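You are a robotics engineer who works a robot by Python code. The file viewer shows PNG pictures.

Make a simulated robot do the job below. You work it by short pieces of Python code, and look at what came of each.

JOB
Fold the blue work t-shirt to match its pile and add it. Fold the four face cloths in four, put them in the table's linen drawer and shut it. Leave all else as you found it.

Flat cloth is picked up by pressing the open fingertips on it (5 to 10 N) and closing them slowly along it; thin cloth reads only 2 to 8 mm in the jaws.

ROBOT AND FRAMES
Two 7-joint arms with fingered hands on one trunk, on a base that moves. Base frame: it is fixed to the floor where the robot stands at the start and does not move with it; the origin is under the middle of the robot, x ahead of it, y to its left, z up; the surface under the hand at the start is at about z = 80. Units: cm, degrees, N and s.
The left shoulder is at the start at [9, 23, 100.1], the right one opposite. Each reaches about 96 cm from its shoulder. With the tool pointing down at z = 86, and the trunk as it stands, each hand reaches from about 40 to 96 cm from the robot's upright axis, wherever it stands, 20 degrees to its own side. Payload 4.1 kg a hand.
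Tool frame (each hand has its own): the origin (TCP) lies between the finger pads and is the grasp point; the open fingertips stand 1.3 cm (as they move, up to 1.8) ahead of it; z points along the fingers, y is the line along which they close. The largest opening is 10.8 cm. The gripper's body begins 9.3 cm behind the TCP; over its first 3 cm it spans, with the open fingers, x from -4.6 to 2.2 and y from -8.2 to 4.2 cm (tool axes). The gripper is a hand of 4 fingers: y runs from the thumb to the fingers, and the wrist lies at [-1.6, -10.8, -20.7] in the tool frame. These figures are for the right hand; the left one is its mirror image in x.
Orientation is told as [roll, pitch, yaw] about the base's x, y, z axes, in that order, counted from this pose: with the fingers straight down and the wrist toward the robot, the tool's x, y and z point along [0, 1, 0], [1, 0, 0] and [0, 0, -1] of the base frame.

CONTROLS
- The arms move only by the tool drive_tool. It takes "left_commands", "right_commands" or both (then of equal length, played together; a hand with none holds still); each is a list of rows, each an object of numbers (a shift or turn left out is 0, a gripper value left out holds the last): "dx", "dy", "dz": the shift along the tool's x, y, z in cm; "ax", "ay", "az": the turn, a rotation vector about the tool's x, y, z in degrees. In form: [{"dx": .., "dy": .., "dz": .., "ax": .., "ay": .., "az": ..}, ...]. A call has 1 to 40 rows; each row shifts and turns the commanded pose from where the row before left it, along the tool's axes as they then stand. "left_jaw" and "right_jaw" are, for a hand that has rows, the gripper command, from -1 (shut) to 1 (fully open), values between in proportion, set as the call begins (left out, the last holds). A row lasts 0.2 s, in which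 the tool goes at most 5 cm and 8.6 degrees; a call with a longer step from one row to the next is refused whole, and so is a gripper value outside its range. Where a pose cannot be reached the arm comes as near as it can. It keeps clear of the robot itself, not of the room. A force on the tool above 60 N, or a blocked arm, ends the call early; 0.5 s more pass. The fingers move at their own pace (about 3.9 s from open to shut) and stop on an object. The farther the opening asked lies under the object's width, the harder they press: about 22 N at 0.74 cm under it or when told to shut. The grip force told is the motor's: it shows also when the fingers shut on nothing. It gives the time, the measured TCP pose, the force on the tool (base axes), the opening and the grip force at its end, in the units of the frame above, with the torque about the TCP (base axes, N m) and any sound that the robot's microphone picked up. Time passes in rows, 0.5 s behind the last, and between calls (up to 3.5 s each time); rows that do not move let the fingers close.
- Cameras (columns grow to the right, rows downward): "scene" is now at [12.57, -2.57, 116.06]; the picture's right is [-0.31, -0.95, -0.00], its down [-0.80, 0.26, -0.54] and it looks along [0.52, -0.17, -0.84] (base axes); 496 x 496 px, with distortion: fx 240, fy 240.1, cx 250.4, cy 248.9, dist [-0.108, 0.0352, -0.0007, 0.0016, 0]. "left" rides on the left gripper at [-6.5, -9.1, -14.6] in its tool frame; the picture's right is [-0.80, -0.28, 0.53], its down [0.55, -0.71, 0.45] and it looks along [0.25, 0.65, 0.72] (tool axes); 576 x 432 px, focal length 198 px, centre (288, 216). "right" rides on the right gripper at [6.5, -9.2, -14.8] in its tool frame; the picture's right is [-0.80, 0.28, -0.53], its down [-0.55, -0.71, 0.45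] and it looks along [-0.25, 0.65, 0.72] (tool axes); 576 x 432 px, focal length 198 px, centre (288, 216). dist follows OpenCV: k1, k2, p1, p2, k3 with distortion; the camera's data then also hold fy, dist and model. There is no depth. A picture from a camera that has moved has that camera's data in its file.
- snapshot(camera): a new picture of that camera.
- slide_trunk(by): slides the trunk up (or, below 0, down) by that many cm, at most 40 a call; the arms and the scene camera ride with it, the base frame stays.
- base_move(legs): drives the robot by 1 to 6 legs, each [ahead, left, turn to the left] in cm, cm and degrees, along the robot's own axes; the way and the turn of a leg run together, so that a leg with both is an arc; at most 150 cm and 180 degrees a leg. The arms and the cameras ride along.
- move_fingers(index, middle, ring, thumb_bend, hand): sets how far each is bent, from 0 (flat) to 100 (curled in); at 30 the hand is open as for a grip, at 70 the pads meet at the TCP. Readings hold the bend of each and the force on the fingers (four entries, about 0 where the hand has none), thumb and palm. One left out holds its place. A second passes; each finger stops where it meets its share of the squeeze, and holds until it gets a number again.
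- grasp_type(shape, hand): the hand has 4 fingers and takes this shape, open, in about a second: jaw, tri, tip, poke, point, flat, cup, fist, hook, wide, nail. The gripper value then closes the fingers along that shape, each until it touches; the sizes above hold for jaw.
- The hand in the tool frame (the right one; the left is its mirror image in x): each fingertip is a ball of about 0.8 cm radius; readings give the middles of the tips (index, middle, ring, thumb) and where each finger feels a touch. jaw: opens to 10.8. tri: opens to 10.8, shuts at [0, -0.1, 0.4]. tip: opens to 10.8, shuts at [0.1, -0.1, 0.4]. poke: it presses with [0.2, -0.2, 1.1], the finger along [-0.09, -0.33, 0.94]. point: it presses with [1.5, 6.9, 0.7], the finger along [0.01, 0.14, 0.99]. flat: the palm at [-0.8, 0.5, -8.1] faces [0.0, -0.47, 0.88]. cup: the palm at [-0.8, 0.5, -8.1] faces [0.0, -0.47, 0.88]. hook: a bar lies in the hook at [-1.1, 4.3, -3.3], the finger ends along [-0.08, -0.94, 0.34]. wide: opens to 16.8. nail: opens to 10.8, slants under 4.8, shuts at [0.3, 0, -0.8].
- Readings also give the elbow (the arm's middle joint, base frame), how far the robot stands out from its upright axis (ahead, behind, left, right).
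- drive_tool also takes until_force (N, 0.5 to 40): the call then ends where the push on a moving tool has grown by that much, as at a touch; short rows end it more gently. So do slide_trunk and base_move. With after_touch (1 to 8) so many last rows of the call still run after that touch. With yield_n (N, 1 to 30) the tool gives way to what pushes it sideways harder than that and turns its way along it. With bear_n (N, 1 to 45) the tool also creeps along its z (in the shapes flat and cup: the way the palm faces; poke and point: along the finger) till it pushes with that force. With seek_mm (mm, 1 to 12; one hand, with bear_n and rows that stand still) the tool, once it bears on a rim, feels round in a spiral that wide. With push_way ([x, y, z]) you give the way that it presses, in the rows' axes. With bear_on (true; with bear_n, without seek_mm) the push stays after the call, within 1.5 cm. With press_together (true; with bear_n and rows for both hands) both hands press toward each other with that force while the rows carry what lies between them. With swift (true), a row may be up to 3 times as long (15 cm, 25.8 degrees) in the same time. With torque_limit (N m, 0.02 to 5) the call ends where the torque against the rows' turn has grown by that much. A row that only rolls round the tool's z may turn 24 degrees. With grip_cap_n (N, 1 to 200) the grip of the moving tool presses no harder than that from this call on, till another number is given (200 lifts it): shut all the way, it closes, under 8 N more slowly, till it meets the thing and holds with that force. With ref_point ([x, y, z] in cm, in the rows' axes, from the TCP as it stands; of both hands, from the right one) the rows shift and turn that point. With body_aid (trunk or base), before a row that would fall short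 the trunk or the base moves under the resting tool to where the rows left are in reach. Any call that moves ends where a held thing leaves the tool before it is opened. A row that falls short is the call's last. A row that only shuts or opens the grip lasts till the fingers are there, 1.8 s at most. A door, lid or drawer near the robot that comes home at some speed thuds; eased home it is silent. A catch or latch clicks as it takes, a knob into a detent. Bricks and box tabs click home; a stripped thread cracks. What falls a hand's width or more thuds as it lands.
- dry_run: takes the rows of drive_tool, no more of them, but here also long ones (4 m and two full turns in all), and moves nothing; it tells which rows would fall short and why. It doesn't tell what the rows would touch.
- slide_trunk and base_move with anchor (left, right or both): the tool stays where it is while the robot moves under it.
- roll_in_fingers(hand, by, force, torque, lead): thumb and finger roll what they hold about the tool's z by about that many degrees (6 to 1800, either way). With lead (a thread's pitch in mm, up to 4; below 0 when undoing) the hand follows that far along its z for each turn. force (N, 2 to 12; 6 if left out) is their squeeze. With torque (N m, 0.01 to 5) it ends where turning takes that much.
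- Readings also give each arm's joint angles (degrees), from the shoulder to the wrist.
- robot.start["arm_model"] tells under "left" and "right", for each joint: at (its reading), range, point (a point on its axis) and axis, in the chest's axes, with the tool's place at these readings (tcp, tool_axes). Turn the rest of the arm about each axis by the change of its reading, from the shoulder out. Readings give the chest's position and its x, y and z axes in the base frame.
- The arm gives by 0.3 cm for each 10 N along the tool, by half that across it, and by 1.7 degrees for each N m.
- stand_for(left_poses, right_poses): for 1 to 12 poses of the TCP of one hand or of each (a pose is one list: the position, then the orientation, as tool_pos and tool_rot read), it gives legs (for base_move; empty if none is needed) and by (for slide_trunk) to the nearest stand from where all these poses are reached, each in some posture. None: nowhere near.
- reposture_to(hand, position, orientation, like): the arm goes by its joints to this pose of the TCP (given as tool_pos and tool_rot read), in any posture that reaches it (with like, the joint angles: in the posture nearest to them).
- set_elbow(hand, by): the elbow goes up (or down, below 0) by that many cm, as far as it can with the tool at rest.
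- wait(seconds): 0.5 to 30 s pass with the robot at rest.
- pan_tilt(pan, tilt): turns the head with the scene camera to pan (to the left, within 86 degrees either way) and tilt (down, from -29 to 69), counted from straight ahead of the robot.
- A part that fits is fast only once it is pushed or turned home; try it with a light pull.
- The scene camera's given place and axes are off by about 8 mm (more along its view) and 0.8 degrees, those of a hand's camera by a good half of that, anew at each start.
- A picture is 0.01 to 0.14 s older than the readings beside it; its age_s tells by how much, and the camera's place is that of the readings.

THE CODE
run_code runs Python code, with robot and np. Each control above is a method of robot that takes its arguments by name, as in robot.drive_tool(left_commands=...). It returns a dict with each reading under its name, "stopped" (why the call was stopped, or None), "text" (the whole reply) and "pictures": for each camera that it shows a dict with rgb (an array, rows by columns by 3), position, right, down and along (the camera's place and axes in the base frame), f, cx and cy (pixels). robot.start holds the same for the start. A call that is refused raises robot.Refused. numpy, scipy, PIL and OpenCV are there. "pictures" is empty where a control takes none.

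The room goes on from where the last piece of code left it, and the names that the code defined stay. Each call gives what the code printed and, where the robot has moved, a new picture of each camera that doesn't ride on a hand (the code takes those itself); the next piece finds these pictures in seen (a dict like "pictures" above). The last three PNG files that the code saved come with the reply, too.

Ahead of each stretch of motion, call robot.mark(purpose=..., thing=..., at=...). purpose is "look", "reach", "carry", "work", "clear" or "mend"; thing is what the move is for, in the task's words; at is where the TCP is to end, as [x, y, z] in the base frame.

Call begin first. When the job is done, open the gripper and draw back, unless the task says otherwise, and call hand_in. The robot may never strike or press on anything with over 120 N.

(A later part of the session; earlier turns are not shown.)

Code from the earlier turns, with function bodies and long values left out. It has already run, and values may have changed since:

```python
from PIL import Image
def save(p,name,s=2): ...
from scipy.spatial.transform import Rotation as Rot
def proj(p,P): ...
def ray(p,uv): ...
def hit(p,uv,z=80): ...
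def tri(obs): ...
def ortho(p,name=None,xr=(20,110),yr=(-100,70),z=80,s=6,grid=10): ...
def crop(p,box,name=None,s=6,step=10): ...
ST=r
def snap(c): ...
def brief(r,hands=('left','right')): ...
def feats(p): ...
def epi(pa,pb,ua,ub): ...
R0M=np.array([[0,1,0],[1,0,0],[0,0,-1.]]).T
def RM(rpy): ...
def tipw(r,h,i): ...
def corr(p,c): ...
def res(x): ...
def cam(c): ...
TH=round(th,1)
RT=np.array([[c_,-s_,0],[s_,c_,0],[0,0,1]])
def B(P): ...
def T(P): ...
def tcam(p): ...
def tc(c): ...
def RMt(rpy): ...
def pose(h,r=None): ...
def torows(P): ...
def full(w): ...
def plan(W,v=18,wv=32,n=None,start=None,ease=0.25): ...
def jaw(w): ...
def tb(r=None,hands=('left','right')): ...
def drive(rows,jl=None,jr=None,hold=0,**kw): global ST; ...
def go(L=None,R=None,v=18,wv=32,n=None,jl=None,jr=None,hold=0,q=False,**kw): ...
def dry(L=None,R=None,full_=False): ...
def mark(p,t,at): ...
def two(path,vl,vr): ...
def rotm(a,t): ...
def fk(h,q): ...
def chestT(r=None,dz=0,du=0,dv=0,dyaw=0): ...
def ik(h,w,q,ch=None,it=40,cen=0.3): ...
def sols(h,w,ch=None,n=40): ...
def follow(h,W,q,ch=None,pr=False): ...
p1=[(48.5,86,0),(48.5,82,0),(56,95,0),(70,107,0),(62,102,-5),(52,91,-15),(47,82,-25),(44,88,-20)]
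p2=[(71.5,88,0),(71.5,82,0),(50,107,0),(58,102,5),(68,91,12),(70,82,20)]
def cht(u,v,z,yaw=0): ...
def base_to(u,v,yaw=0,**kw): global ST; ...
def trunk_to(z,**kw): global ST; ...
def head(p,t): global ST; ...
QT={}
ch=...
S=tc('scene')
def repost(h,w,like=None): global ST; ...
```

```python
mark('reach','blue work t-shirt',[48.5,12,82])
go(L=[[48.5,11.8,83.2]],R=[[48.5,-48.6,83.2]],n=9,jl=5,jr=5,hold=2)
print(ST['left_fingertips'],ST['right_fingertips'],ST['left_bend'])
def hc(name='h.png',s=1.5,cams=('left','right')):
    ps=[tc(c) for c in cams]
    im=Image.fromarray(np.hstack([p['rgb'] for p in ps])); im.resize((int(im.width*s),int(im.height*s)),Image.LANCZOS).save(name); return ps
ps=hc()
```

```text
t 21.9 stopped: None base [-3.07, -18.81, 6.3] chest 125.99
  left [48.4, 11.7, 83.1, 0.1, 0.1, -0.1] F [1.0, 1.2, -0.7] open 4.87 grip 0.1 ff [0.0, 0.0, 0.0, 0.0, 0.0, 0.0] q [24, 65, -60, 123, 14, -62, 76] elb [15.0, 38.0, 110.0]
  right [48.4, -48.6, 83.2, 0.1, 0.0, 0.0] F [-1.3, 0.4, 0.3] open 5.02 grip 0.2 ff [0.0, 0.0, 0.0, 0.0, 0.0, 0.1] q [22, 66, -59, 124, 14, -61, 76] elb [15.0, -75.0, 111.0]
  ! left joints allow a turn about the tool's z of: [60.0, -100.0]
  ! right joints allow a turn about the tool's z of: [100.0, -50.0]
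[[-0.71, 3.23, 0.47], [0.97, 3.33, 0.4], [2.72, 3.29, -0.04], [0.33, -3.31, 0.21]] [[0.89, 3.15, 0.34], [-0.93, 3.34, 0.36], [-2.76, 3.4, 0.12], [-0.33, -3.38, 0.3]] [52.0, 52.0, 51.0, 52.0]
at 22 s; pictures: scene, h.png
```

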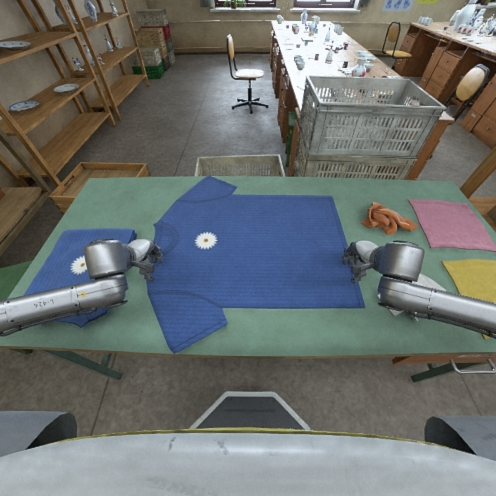

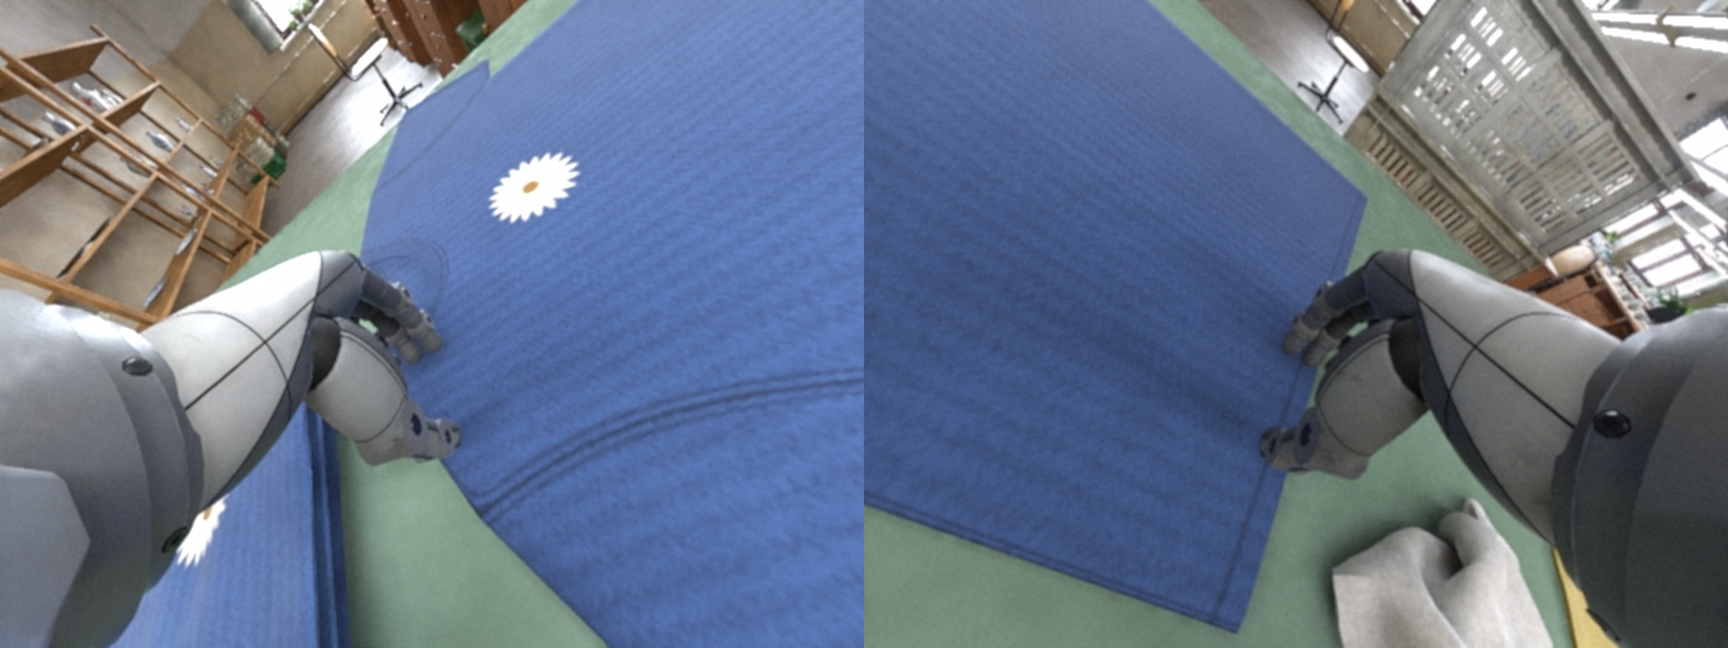

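```python
mark('reach','blue work t-shirt',[48.5,11.8,81.3])
rows=[{'dz':0.7},{'dz':0.5},{'dz':0.3}]+[{'dz':0}]*6
ST=robot.drive_tool(left_commands=rows,right_commands=rows,bear_n=7); tb()
print(ST['left_fingertips'],ST['right_fingertips'],ST['left_tool_pos'],ST['right_tool_pos'])
```

```text
t 24.2 stopped: None base [-3.07, -18.81, 6.3] chest 126.0
  left [48.5, 11.7, 81.4, 0.1, -0.6, 0.0] F [-1.2, 0.5, 7.8] open 4.94 grip 0.1 ff [0.1, 0.0, 0.0, 0.1, 0.0, 0.1] q [22, 63, -60, 121, 11, -60, 76] elb [15.0, 38.0, 109.0]
  right [48.4, -48.6, 81.4, 0.0, -0.3, -0.1] F [-0.2, -0.9, 8.2] open 4.81 grip 0.1 ff [0.1, 0.1, 0.1, 0.0, 0.0, 0.0] q [21, 64, -59, 121, 12, -60, 76] elb [15.0, -75.0, 109.0]
  ! left joints allow a turn about the tool's z of: [60.0, -70.0]
  ! right joints allow a turn about the tool's z of: [70.0, -60.0]
[[-0.95, 3.17, 0.43], [0.87, 3.17, 0.34], [2.72, 3.29, -0.04], [0.33, -3.31, 0.21]] [[0.88, 3.16, 0.48], [-1.05, 3.21, 0.46], [-2.76, 3.4, 0.12], [-0.33, -3.38, 0.3]] [46.96, 16.8, 81.4] [53.33, -43.14, 81.37]
at 25 s; pictures: scene
```

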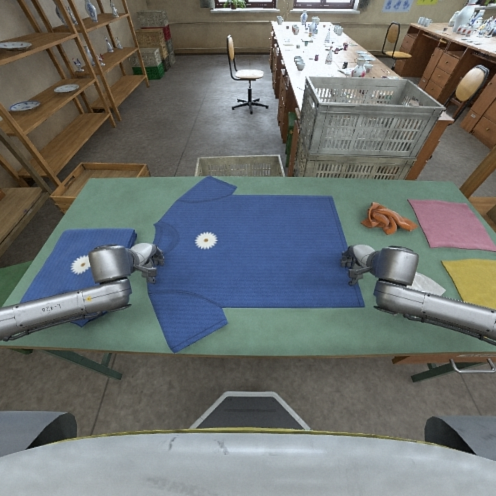

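```python
print(T(ST['left_torque']),T(ST['right_torque']))
mark('work','blue work t-shirt',[48.5,11.8,81.3])
rows=[{'ax':-1.5}]+[{'dz':0}]*11
ST=robot.drive_tool(left_commands=rows,right_commands=rows,bear_n=7,left_jaw=-1,right_jaw=-1); tb()
print(ST['left_fingertips'],ST['right_fingertips'],ST['left_tool_pos'],ST['right_tool_pos'])
ps=hc()
```

```text
[ 0.21883055 -0.30498064  0.1       ] [ 0.12820129 -0.02375771  0.19      ]
t 27.9 stopped: None base [-3.07, -18.81, 6.3] chest 125.99
  left [48.5, 11.7, 81.5, -0.2, -1.5, -0.1] F [-0.4, -0.7, 6.1] open 0.0 grip 21.6 ff [0.0, 0.0, 0.0, 0.0, 0.0, 0.1] q [21, 63, -60, 121, 10, -59, 77] elb [15.0, 38.0, 109.0]
  right [48.4, -48.5, 81.4, 0.0, -1.5, 0.1] F [-0.7, -0.6, 6.9] open 0.0 grip 22.0 ff [0.1, 0.0, 0.0, 0.1, 0.0, 0.0] q [20, 64, -59, 121, 10, -59, 76] elb [14.0, -75.0, 109.0]
  ! left joints allow a turn about the tool's z of: [60.0, -70.0]
  ! right joints allow a turn about the tool's z of: [70.0, -60.0]
[[-0.8, 0.41, 0.54], [0.96, 0.54, 0.56], [2.72, 0.12, 0.04], [-0.04, -1.12, 0.43]] [[0.86, 0.21, 0.43], [-0.7, 0.29, 0.52], [-2.61, 0.02, 0.15], [0.01, -1.49, 0.45]] [46.96, 16.81, 81.48] [53.29, -43.11, 81.42]
at 28 s; pictures: scene, h.png
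```

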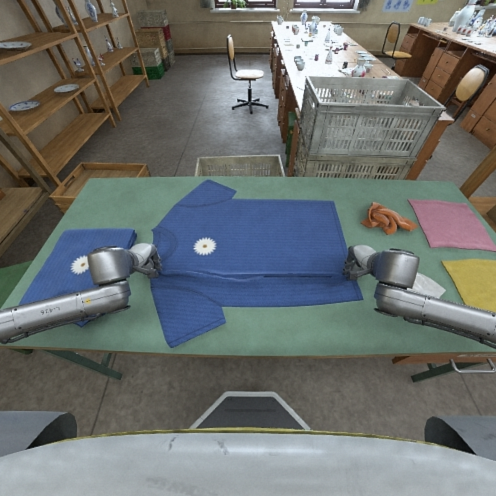

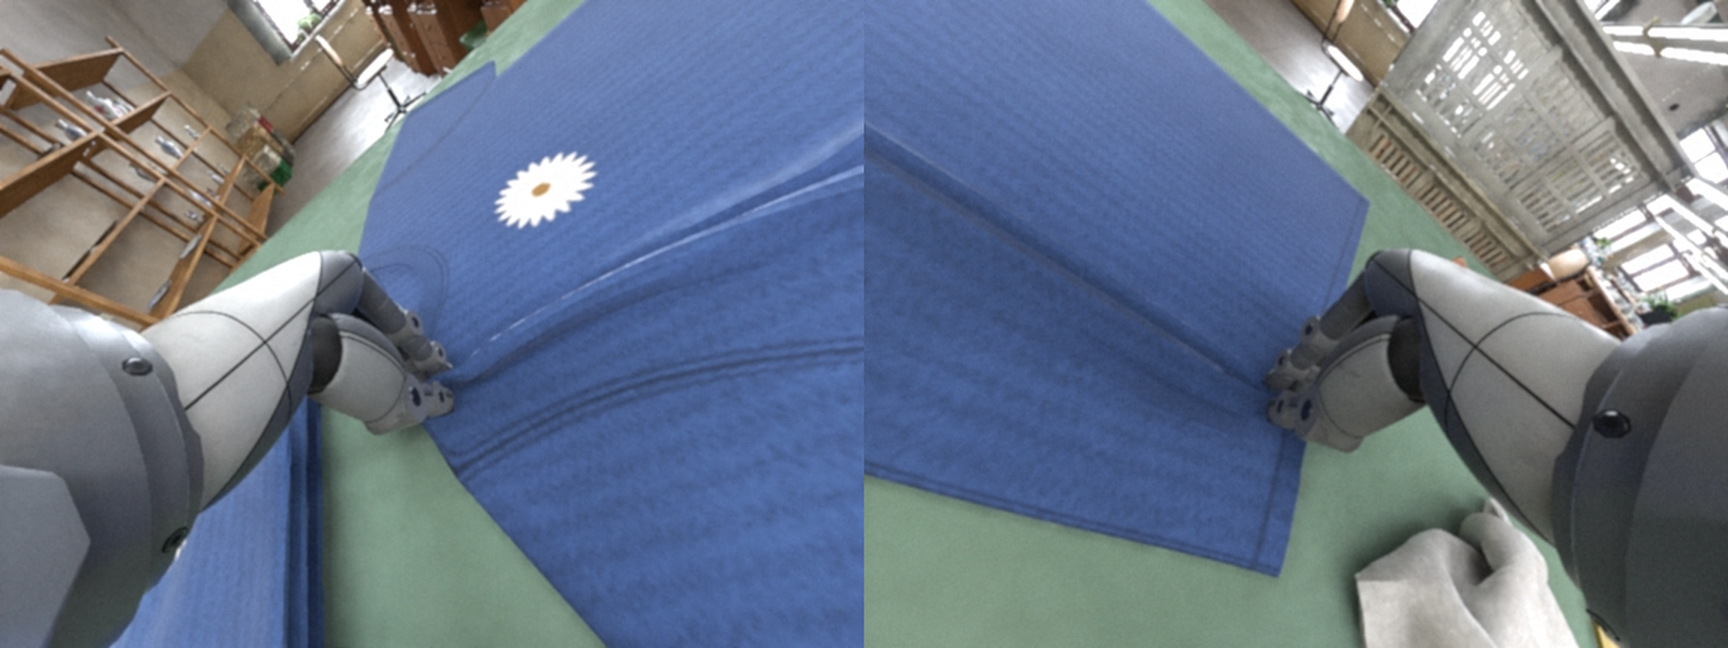

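```python
mark('work','blue work t-shirt',[53,12,91])
go(L=[[49,11.8,84],[53,12.1,91]],R=[[49,-48.6,84],[53,-48.9,91]],v=10)
ps=hc()
def sc(name='s.png',box=(0,130,496,400),s=3):
    S=tc('scene'); im=Image.fromarray(S['rgb']).crop(box); im.resize((int(im.width*s),int(im.height*s)),Image.LANCZOS).save(name); return S
S=sc()
```

```text
t 30.2 stopped: None base [-3.07, -18.81, 6.3] chest 126.03
  left [53.0, 12.1, 90.7, 0.2, 0.1, -0.1] F [0.1, -0.6, -0.3] open 0.0 grip 21.8 ff [0.1, 0.1, 0.0, 0.0, 0.0, 0.0] q [33, 68, -57, 125, 27, -66, 72] elb [19.0, 39.0, 115.0]
  right [53.0, -48.9, 90.8, 0.1, 0.1, 0.0] F [1.4, 0.1, -0.6] open 0.0 grip 22.2 ff [0.0, 0.0, 0.0, 0.0, 0.0, 0.1] q [32, 69, -56, 125, 28, -65, 72] elb [19.0, -75.0, 115.0]
  ! left joints allow a turn about the tool's z of: [240.0, -100.0]
  ! right joints allow a turn about the tool's z of: [100.0, -230.0]
at 31 s; pictures: scene, h.png, s.png
```

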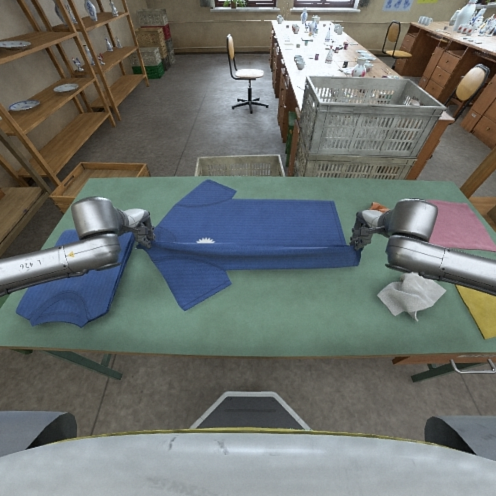

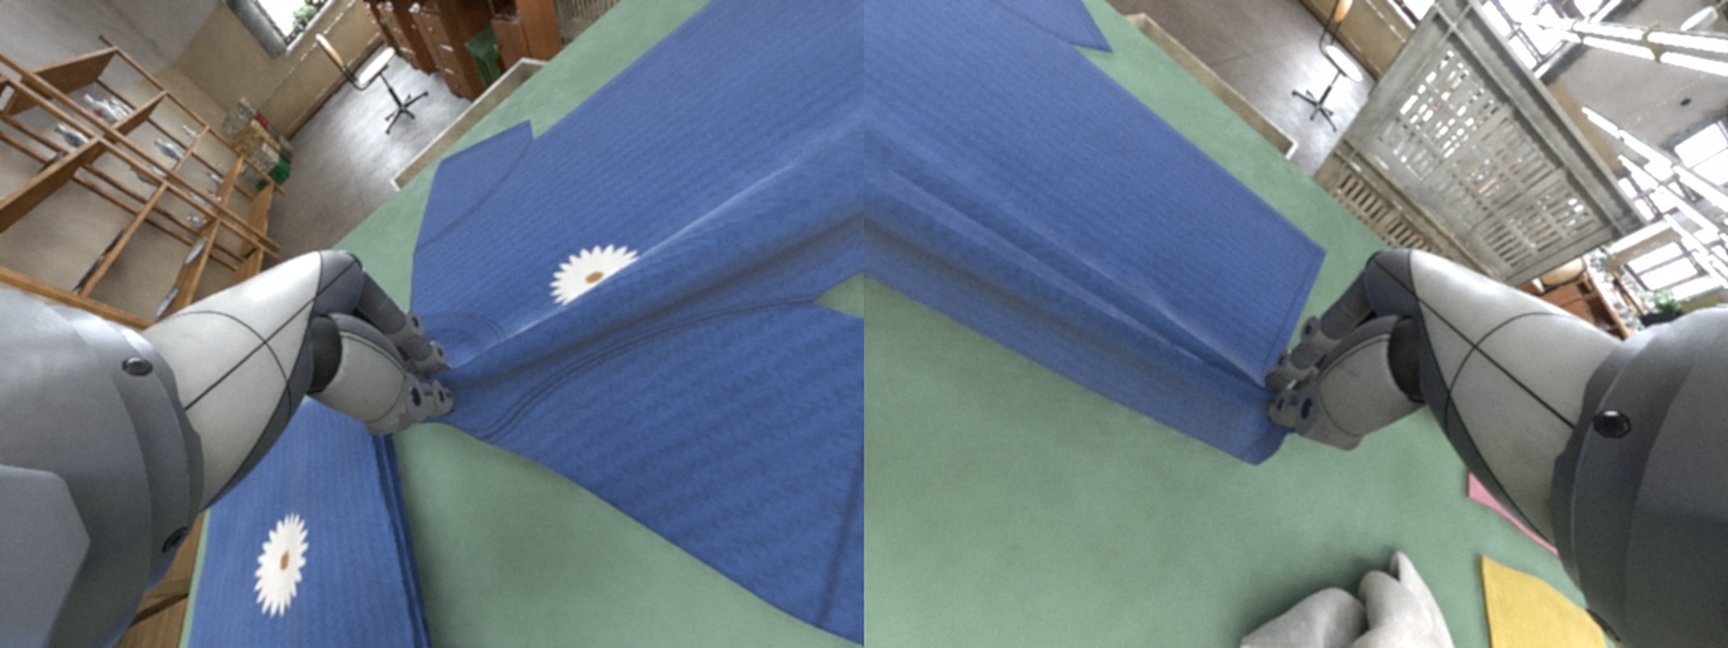

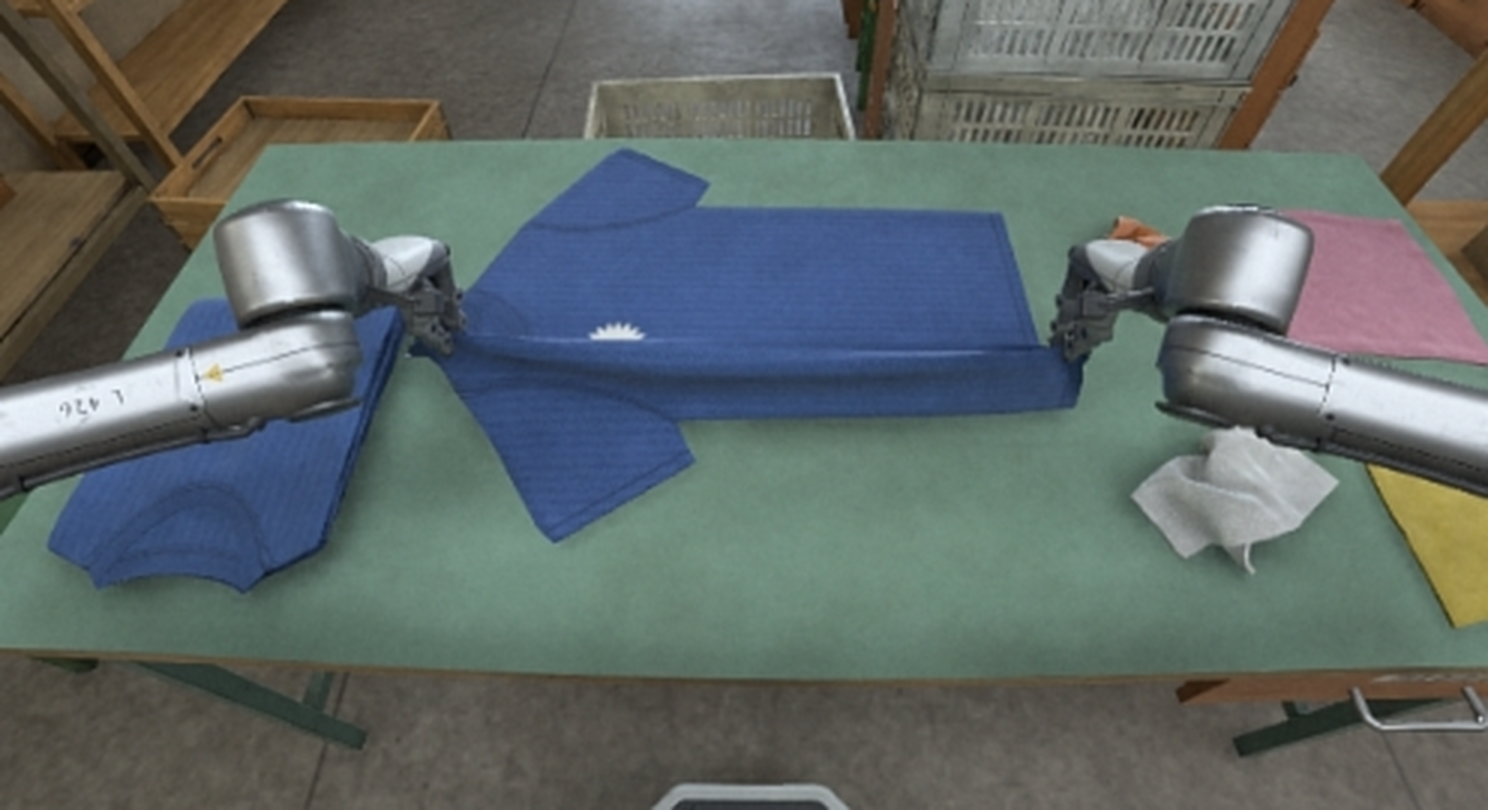

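```python
mark('work','blue work t-shirt',[68,12,104.5])
go(L=[[60,12.2,99],[68,12.2,104.5]],R=[[60,-49,99],[68,-49,104.5]],v=11)
ps=hc();S=sc()
```

```text
t 33.5 stopped: None base [-3.07, -18.81, 6.3] chest 126.0
  left [68.0, 12.2, 104.4, -0.3, -0.1, 0.3] F [0.6, -2.2, -1.3] open 0.0 grip 22.5 ff [0.0, 0.0, 0.0, 0.1, 0.0, 0.0] q [57, 62, -54, 105, 51, -70, 56] elb [29.0, 34.0, 121.0]
  right [68.0, -49.0, 104.5, 0.1, 0.1, 0.0] F [0.7, 2.2, 0.6] open 0.0 grip 22.1 ff [0.0, 0.1, 0.0, 0.0, 0.0, 0.0] q [56, 63, -53, 105, 52, -70, 55] elb [29.0, -70.0, 121.0]
  ! left joints allow a turn about the tool's z of: [120.0, -150.0]
  ! right joints allow a turn about the tool's z of: [150.0, -120.0]
at 35 s; pictures: scene, h.png, s.png
```

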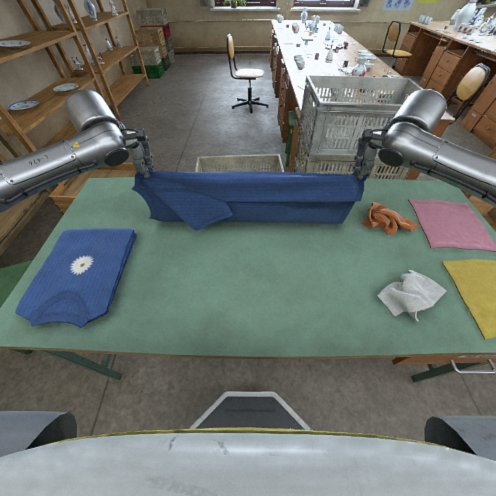

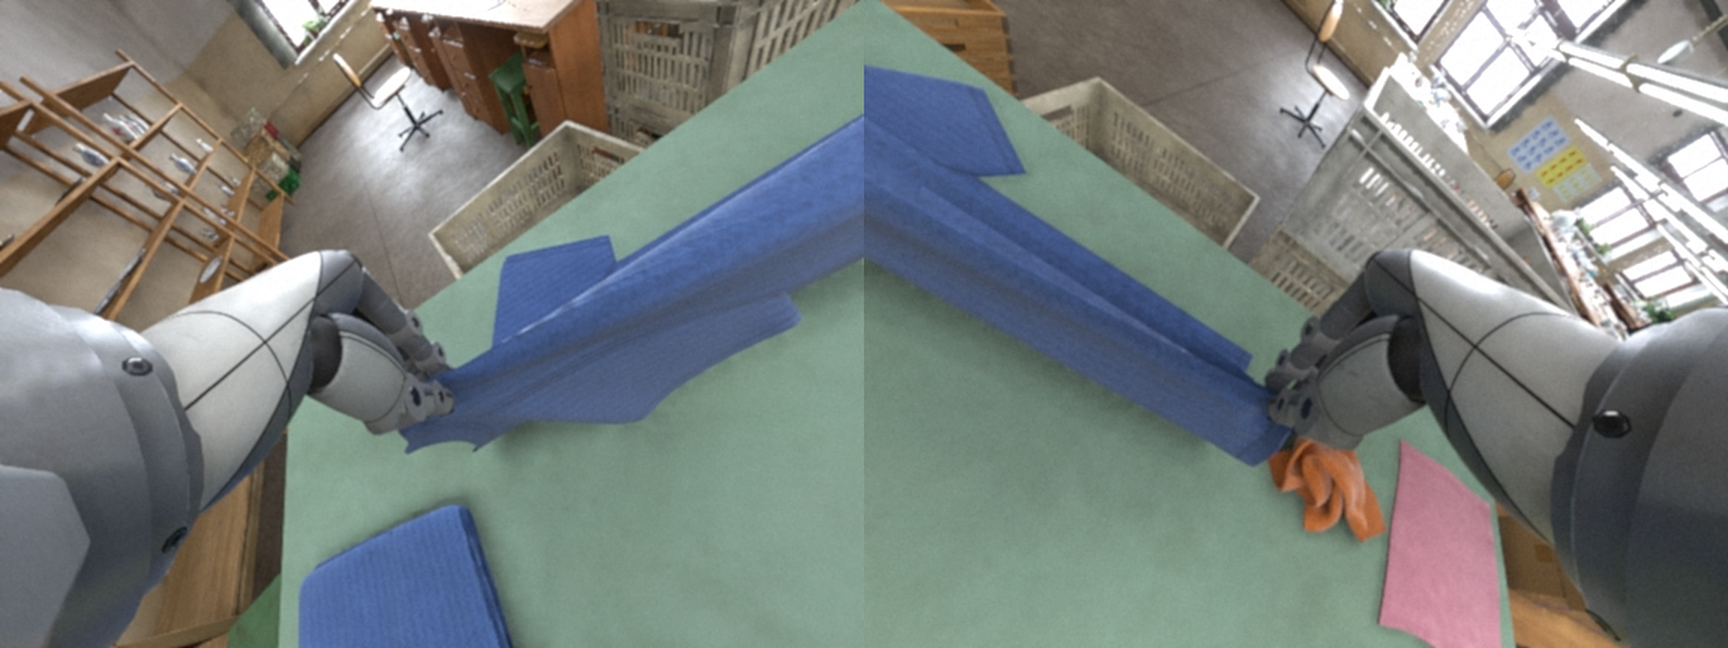

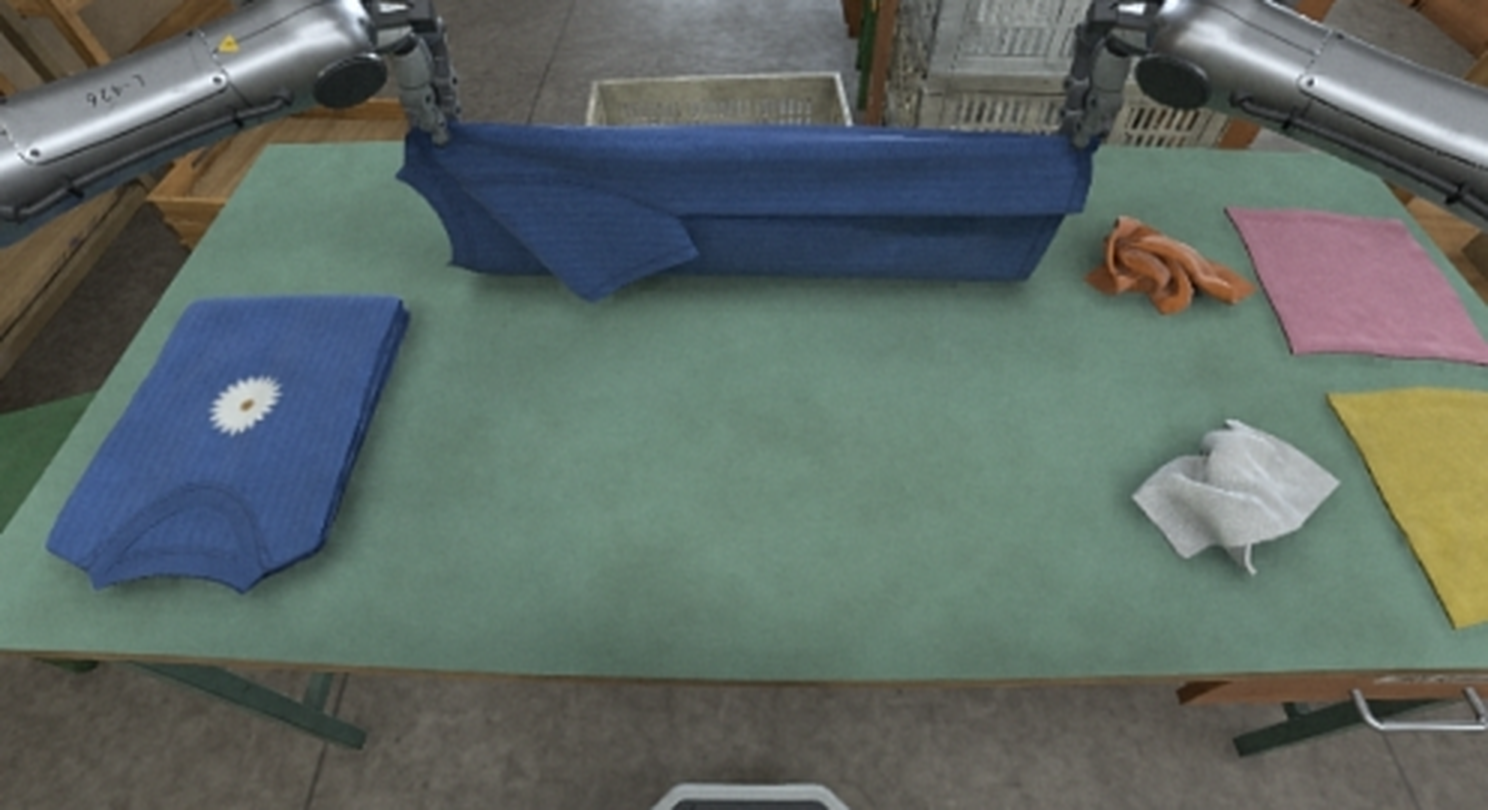

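```python
def sp(x,y,s=3,box=(0,130)): return (x/s+box[0]-0.5,y/s+box[1]-0.5)
def lp(x,y): return (x/1.5-0.5,y/1.5-0.5)
def rp(x,y): return ((x-864)/1.5-0.5,y/1.5-0.5)
print('tip',tri([(S,sp(595,301)),(ps[0],lp(640,421))]))
print('low',tri([(S,sp(698,257)),(ps[0],lp(801,318))]))
print('hemflap',tri([(S,sp(1084,212)),(ps[1],rp(1255,465))]))
print('collar',tri([(S,sp(396,176)),(ps[0],lp(407,453))]),tri([(S,sp(448,265)),(ps[0],lp(474,451))]))
print('far hem',hit(ps[1],[rp(1251,356)],80.2),'far sleeve',hit(ps[0],[lp(508,256),lp(609,236)],80.2))
print('bottom',hit(S,[sp(1028,281),sp(700,277)],81.5))
```

```text
tip (array([65.3 ,  0.86, 82.  ]), [array([-0.8,  0.4]), array([ 0.9, -1.7])])
low (array([ 65.61, -11.91,  89.13]), [array([ 0., -0.]), array([-0.1,  0.1])])
hemflap (array([ 65.31, -51.81,  96.5 ]), [array([0.1, 0. ]), array([-0.3, -0.3])])
collar (array([66.83, 18.5 , 99.45]), [array([0., 0.]), array([-0.1,  0.1])]) (array([69.32, 18.76, 84.13]), [array([-0.,  0.]), array([0., 0.])])
far hem [[ 83.7  -51.27  80.2 ]] far sleeve [[ 97.65   1.28  80.2 ]
 [ 89.18 -11.83  80.2 ]]
bottom [[ 69.84 -51.45  81.5 ]
 [ 69.93 -11.46  81.5 ]]
at 35 s; pictures: none, as the robot has not moved
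```

```python
pth=[(66,102,-4),(60.5,99.5,-12),(55.5,95,-22),(52.5,90.5,-28),(48.5,87.8,-30),(45.5,85,-30),(44,82.2,-30)]
PL,PR=two(pth,12.2,-49)
r=dry(PL,PR)
if 'every row' in r['text']:
    mark('work','blue work t-shirt',PL[-1])
    go(L=PL,R=PR,v=9)
    ps=hc();S=sc()
```

```text
every row is in reach
left fingertips at the last pose, as now bent (base frame): [[43.1, 16.1, 82.0], [43.1, 18.0, 82.1], [42.3, 19.7, 82.2], [41.6, 16.9, 81.3]]
right fingertips at the last pose, as now bent (base frame): [[49.2, -43.2, 81.9], [49.5, -45.1, 81.9], [49.3, -46.8, 82.1], [48.0, -44.2, 81.3]]
t 39.4 stopped: None base [-3.07, -18.81, 6.3] chest 126.01
  left [44.0, 12.3, 82.3, 0.5, -29.8, -0.2] F [-1.5, -0.7, -0.1] open 0.0 grip 22.4 ff [0.0, 0.0, 0.0, 0.0, 0.0, 0.0] q [-5, 57, -48, 117, -45, -47, 97] elb [1.0, 37.0, 103.0]
  right [44.0, -49.0, 82.2, -0.2, -29.9, 0.1] F [0.9, 2.0, 2.8] open 0.0 grip 22.4 ff [0.0, 0.0, 0.0, 0.0, 0.0, 0.0] q [-6, 57, -46, 117, -45, -46, 98] elb [1.0, -73.0, 104.0]
  ! left joints allow a turn about the tool's z of: [320.0, -130.0]
  ! right joints allow a turn about the tool's z of: [130.0, -320.0]
at 39 s; pictures: scene, h.png, s.png
```

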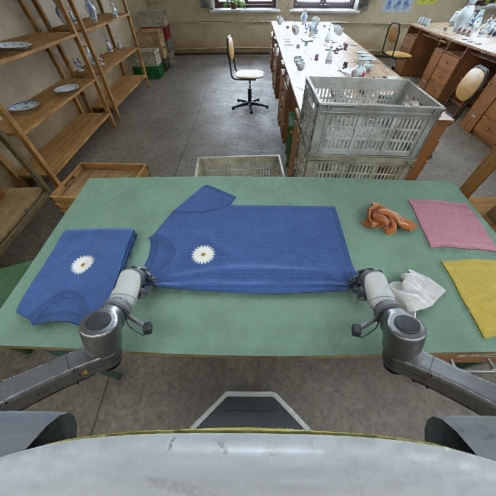

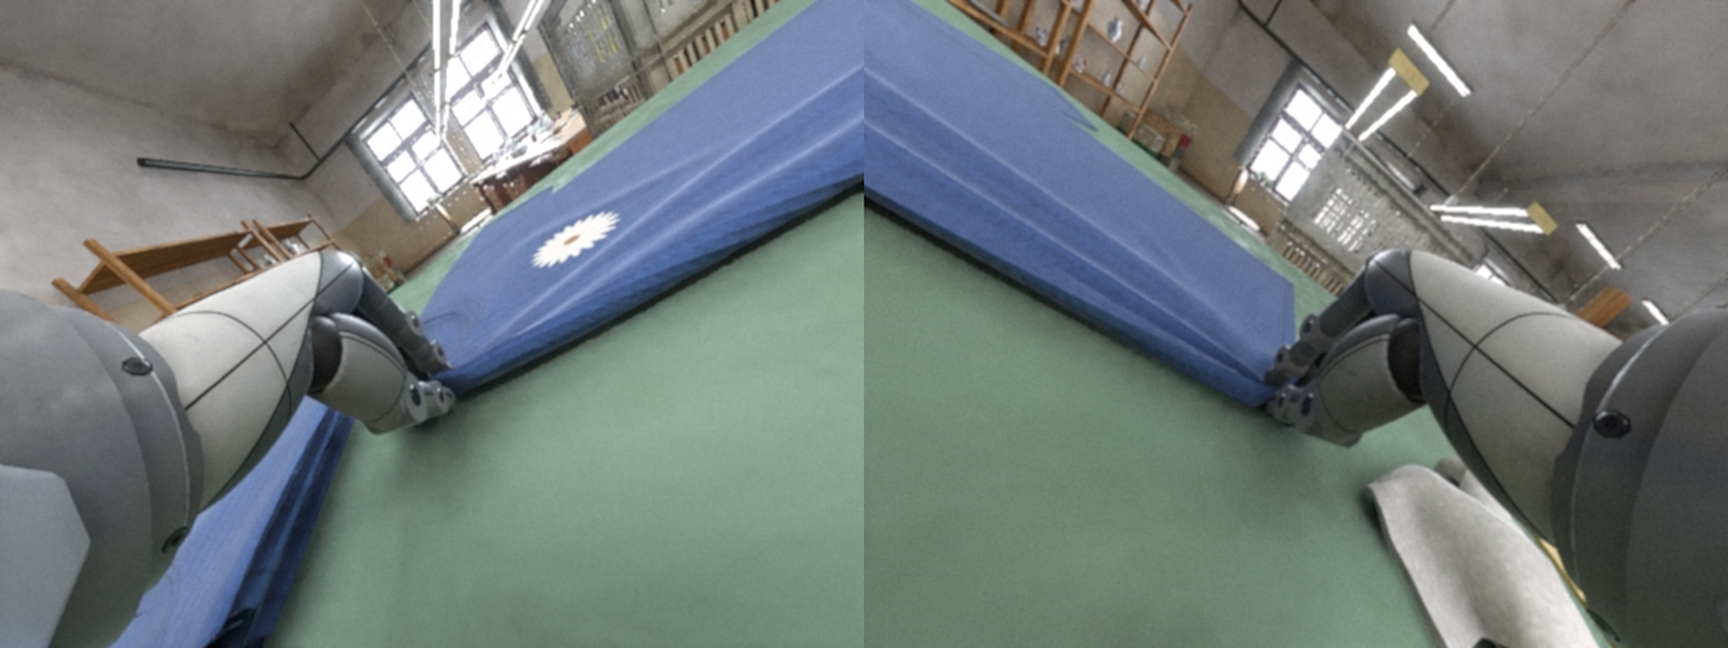

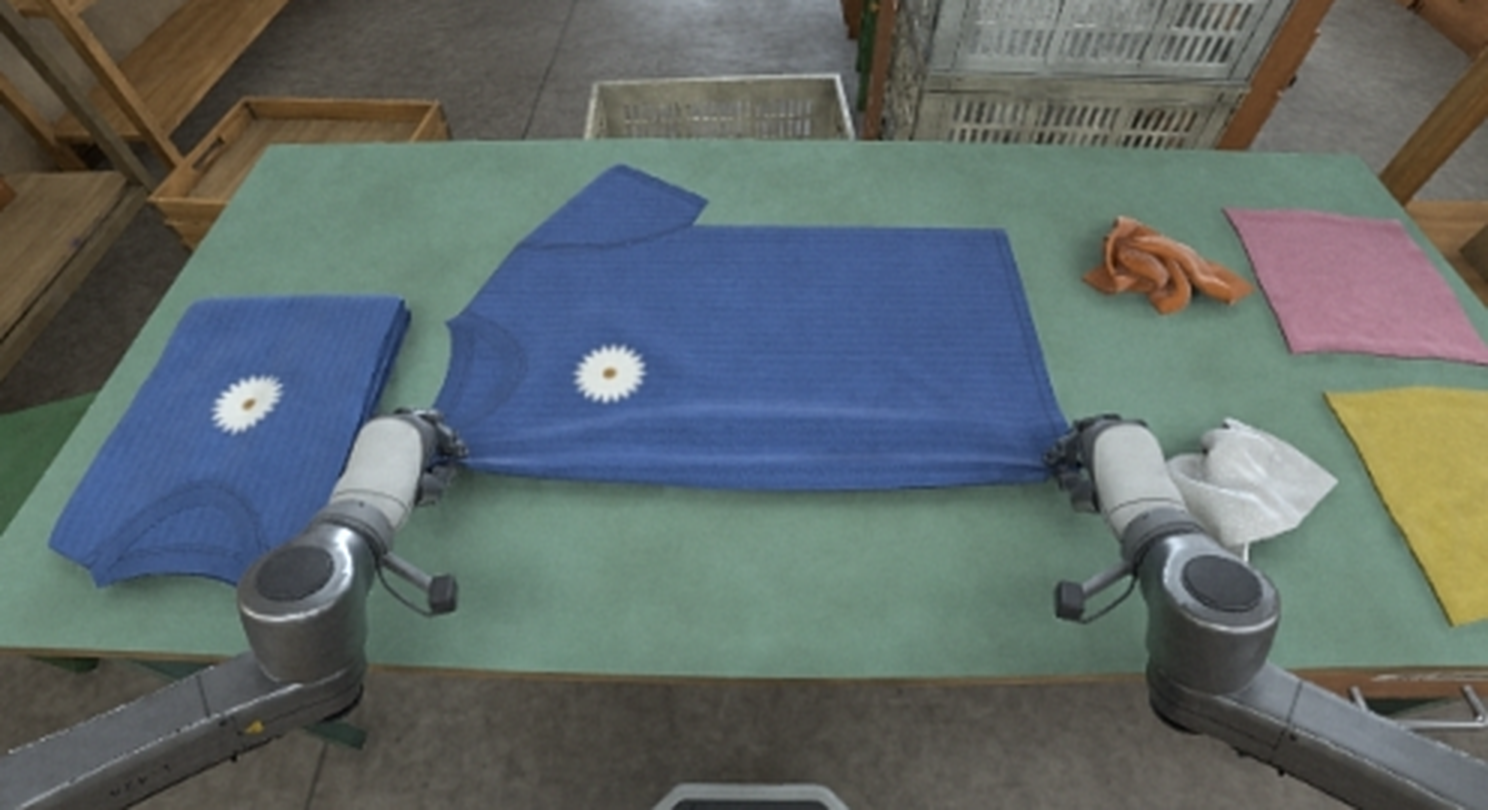

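```python
mark('clear','blue work t-shirt',[46,12,91])
pth=[(43.3,82.7,-30),(42,83.8,-28),(41.5,86.5,-22),(46,91,-8)]
PL,PR=two(pth,12.0,-48.8)
rows,P=plan({'left':PL[:2],'right':PR[:2]},n=6)
rows2,P2=plan({'left':PL[2:],'right':PR[2:]},start={'left':full(PL[1]),'right':full(PR[1])},v=12)
drive({h:rows[h]+rows2[h] for h in rows},jl=5,jr=5); tb()
S=sc(); ortho(S,'o.png',xr=(25,105),yr=(-60,30),s=12,z=80.4,grid=5)
```

```text
t 42.7 stopped: None base [-3.07, -18.81, 6.3] chest 126.06
  left [46.1, 12.1, 90.9, -0.2, -8.0, 0.1] F [1.0, -0.6, -0.2] open 5.14 grip 0.1 ff [0.1, 0.1, 0.0, 0.0, 0.0, 0.1] q [17, 71, -52, 136, 8, -66, 79] elb [12.0, 41.0, 113.0]
  right [46.0, -48.8, 90.8, 0.0, -8.1, -0.1] F [-0.2, -0.7, -0.4] open 5.02 grip 0.1 ff [0.0, 0.0, 0.0, 0.0, 0.1, 0.1] q [15, 71, -51, 136, 7, -65, 79] elb [11.0, -77.0, 113.0]
  ! left joints allow a turn about the tool's z of: [60.0, -50.0]
  ! right joints allow a turn about the tool's z of: [50.0, -60.0]
at 43 s; pictures: scene, s.png, o.png
```

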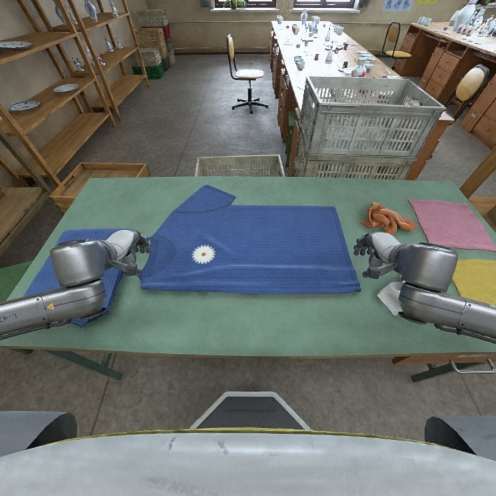

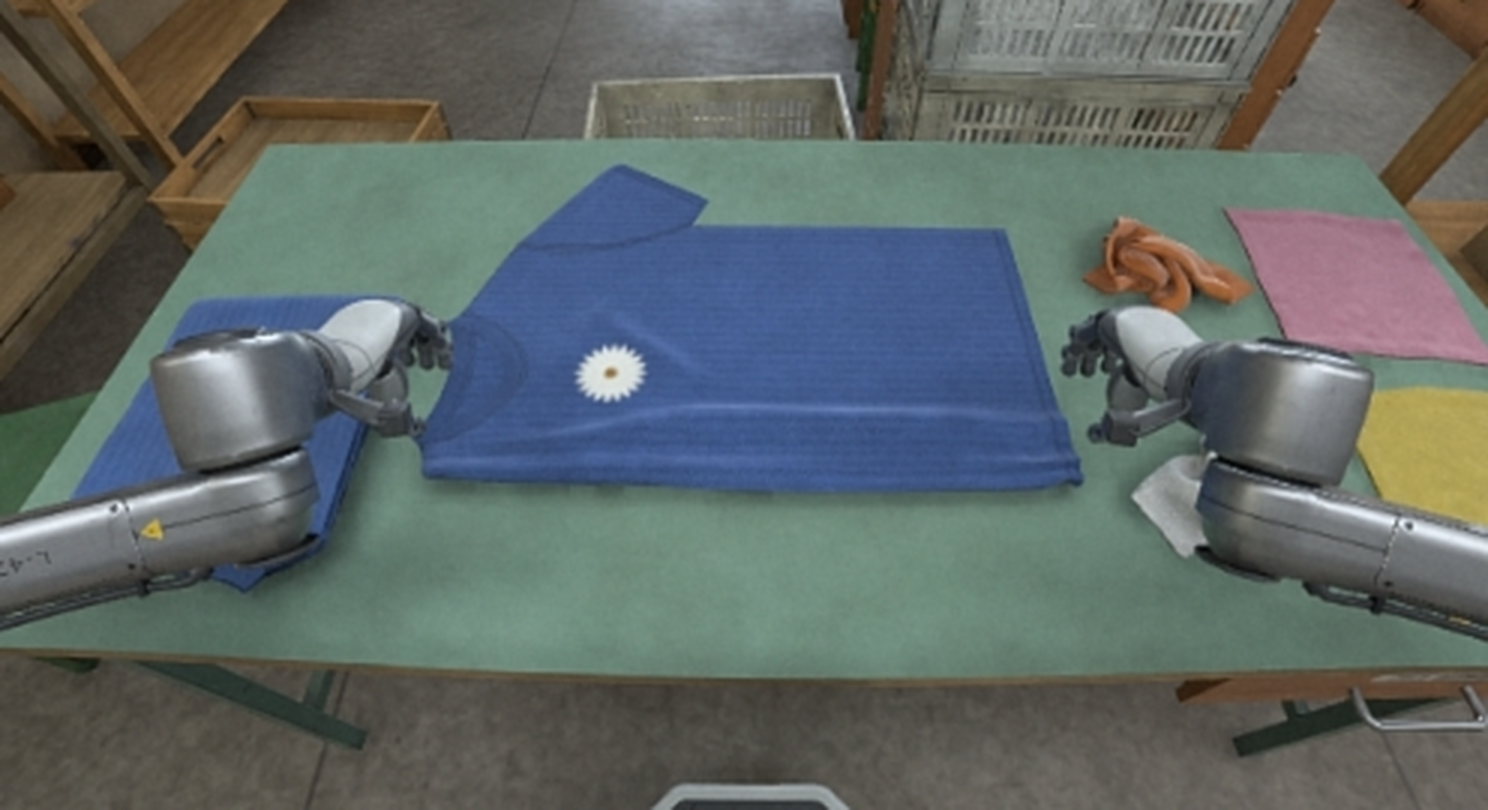

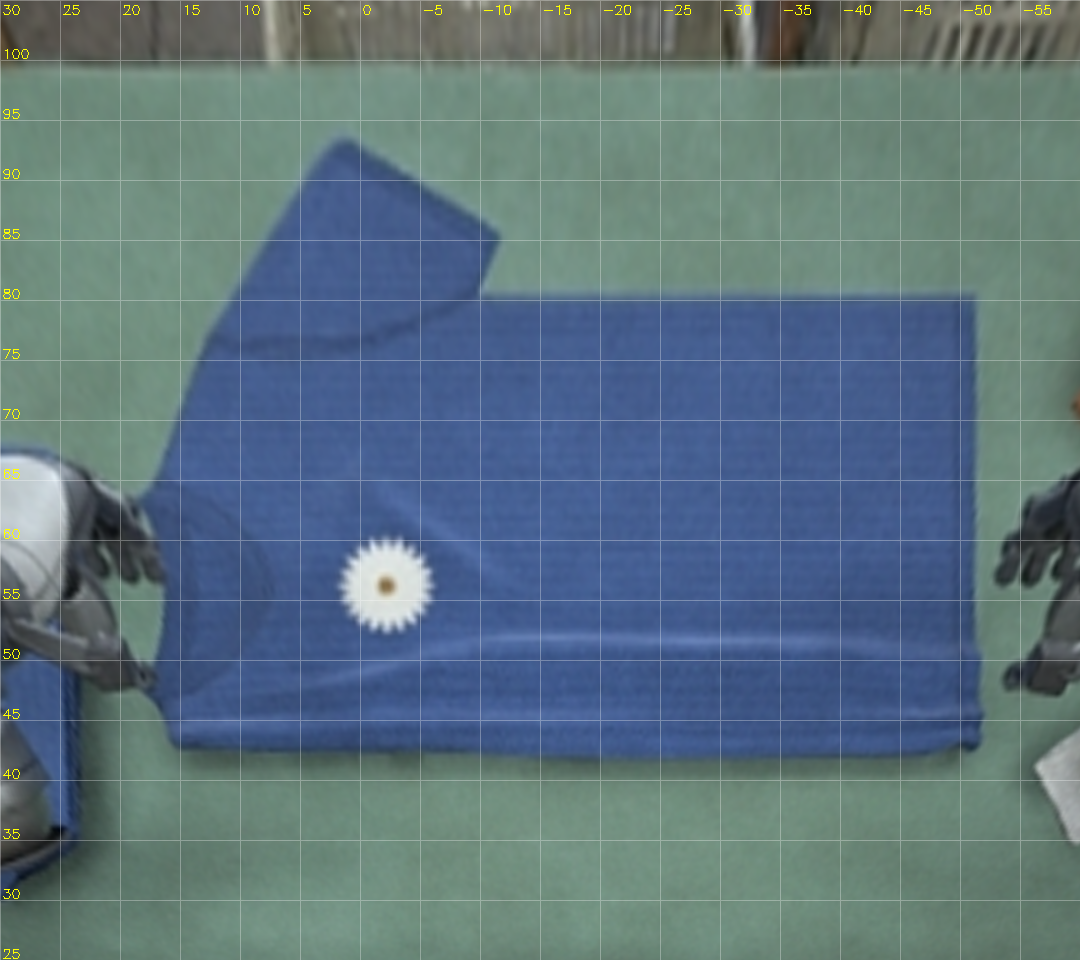

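```python
ps=hc(s=1.7)
a=ortho(ps[0],None,xr=(35,75),yr=(-60,30),s=12,z=80.4); b=ortho(ps[1],None,xr=(35,75),yr=(-60,30),s=12,z=80.4); c=ortho(S,None,xr=(35,75),yr=(-60,30),s=12,z=80.4)
Image.fromarray(np.vstack([a,b,c])).save('o.png')
```

```text
at 43 s; pictures: h.png, o.png
```

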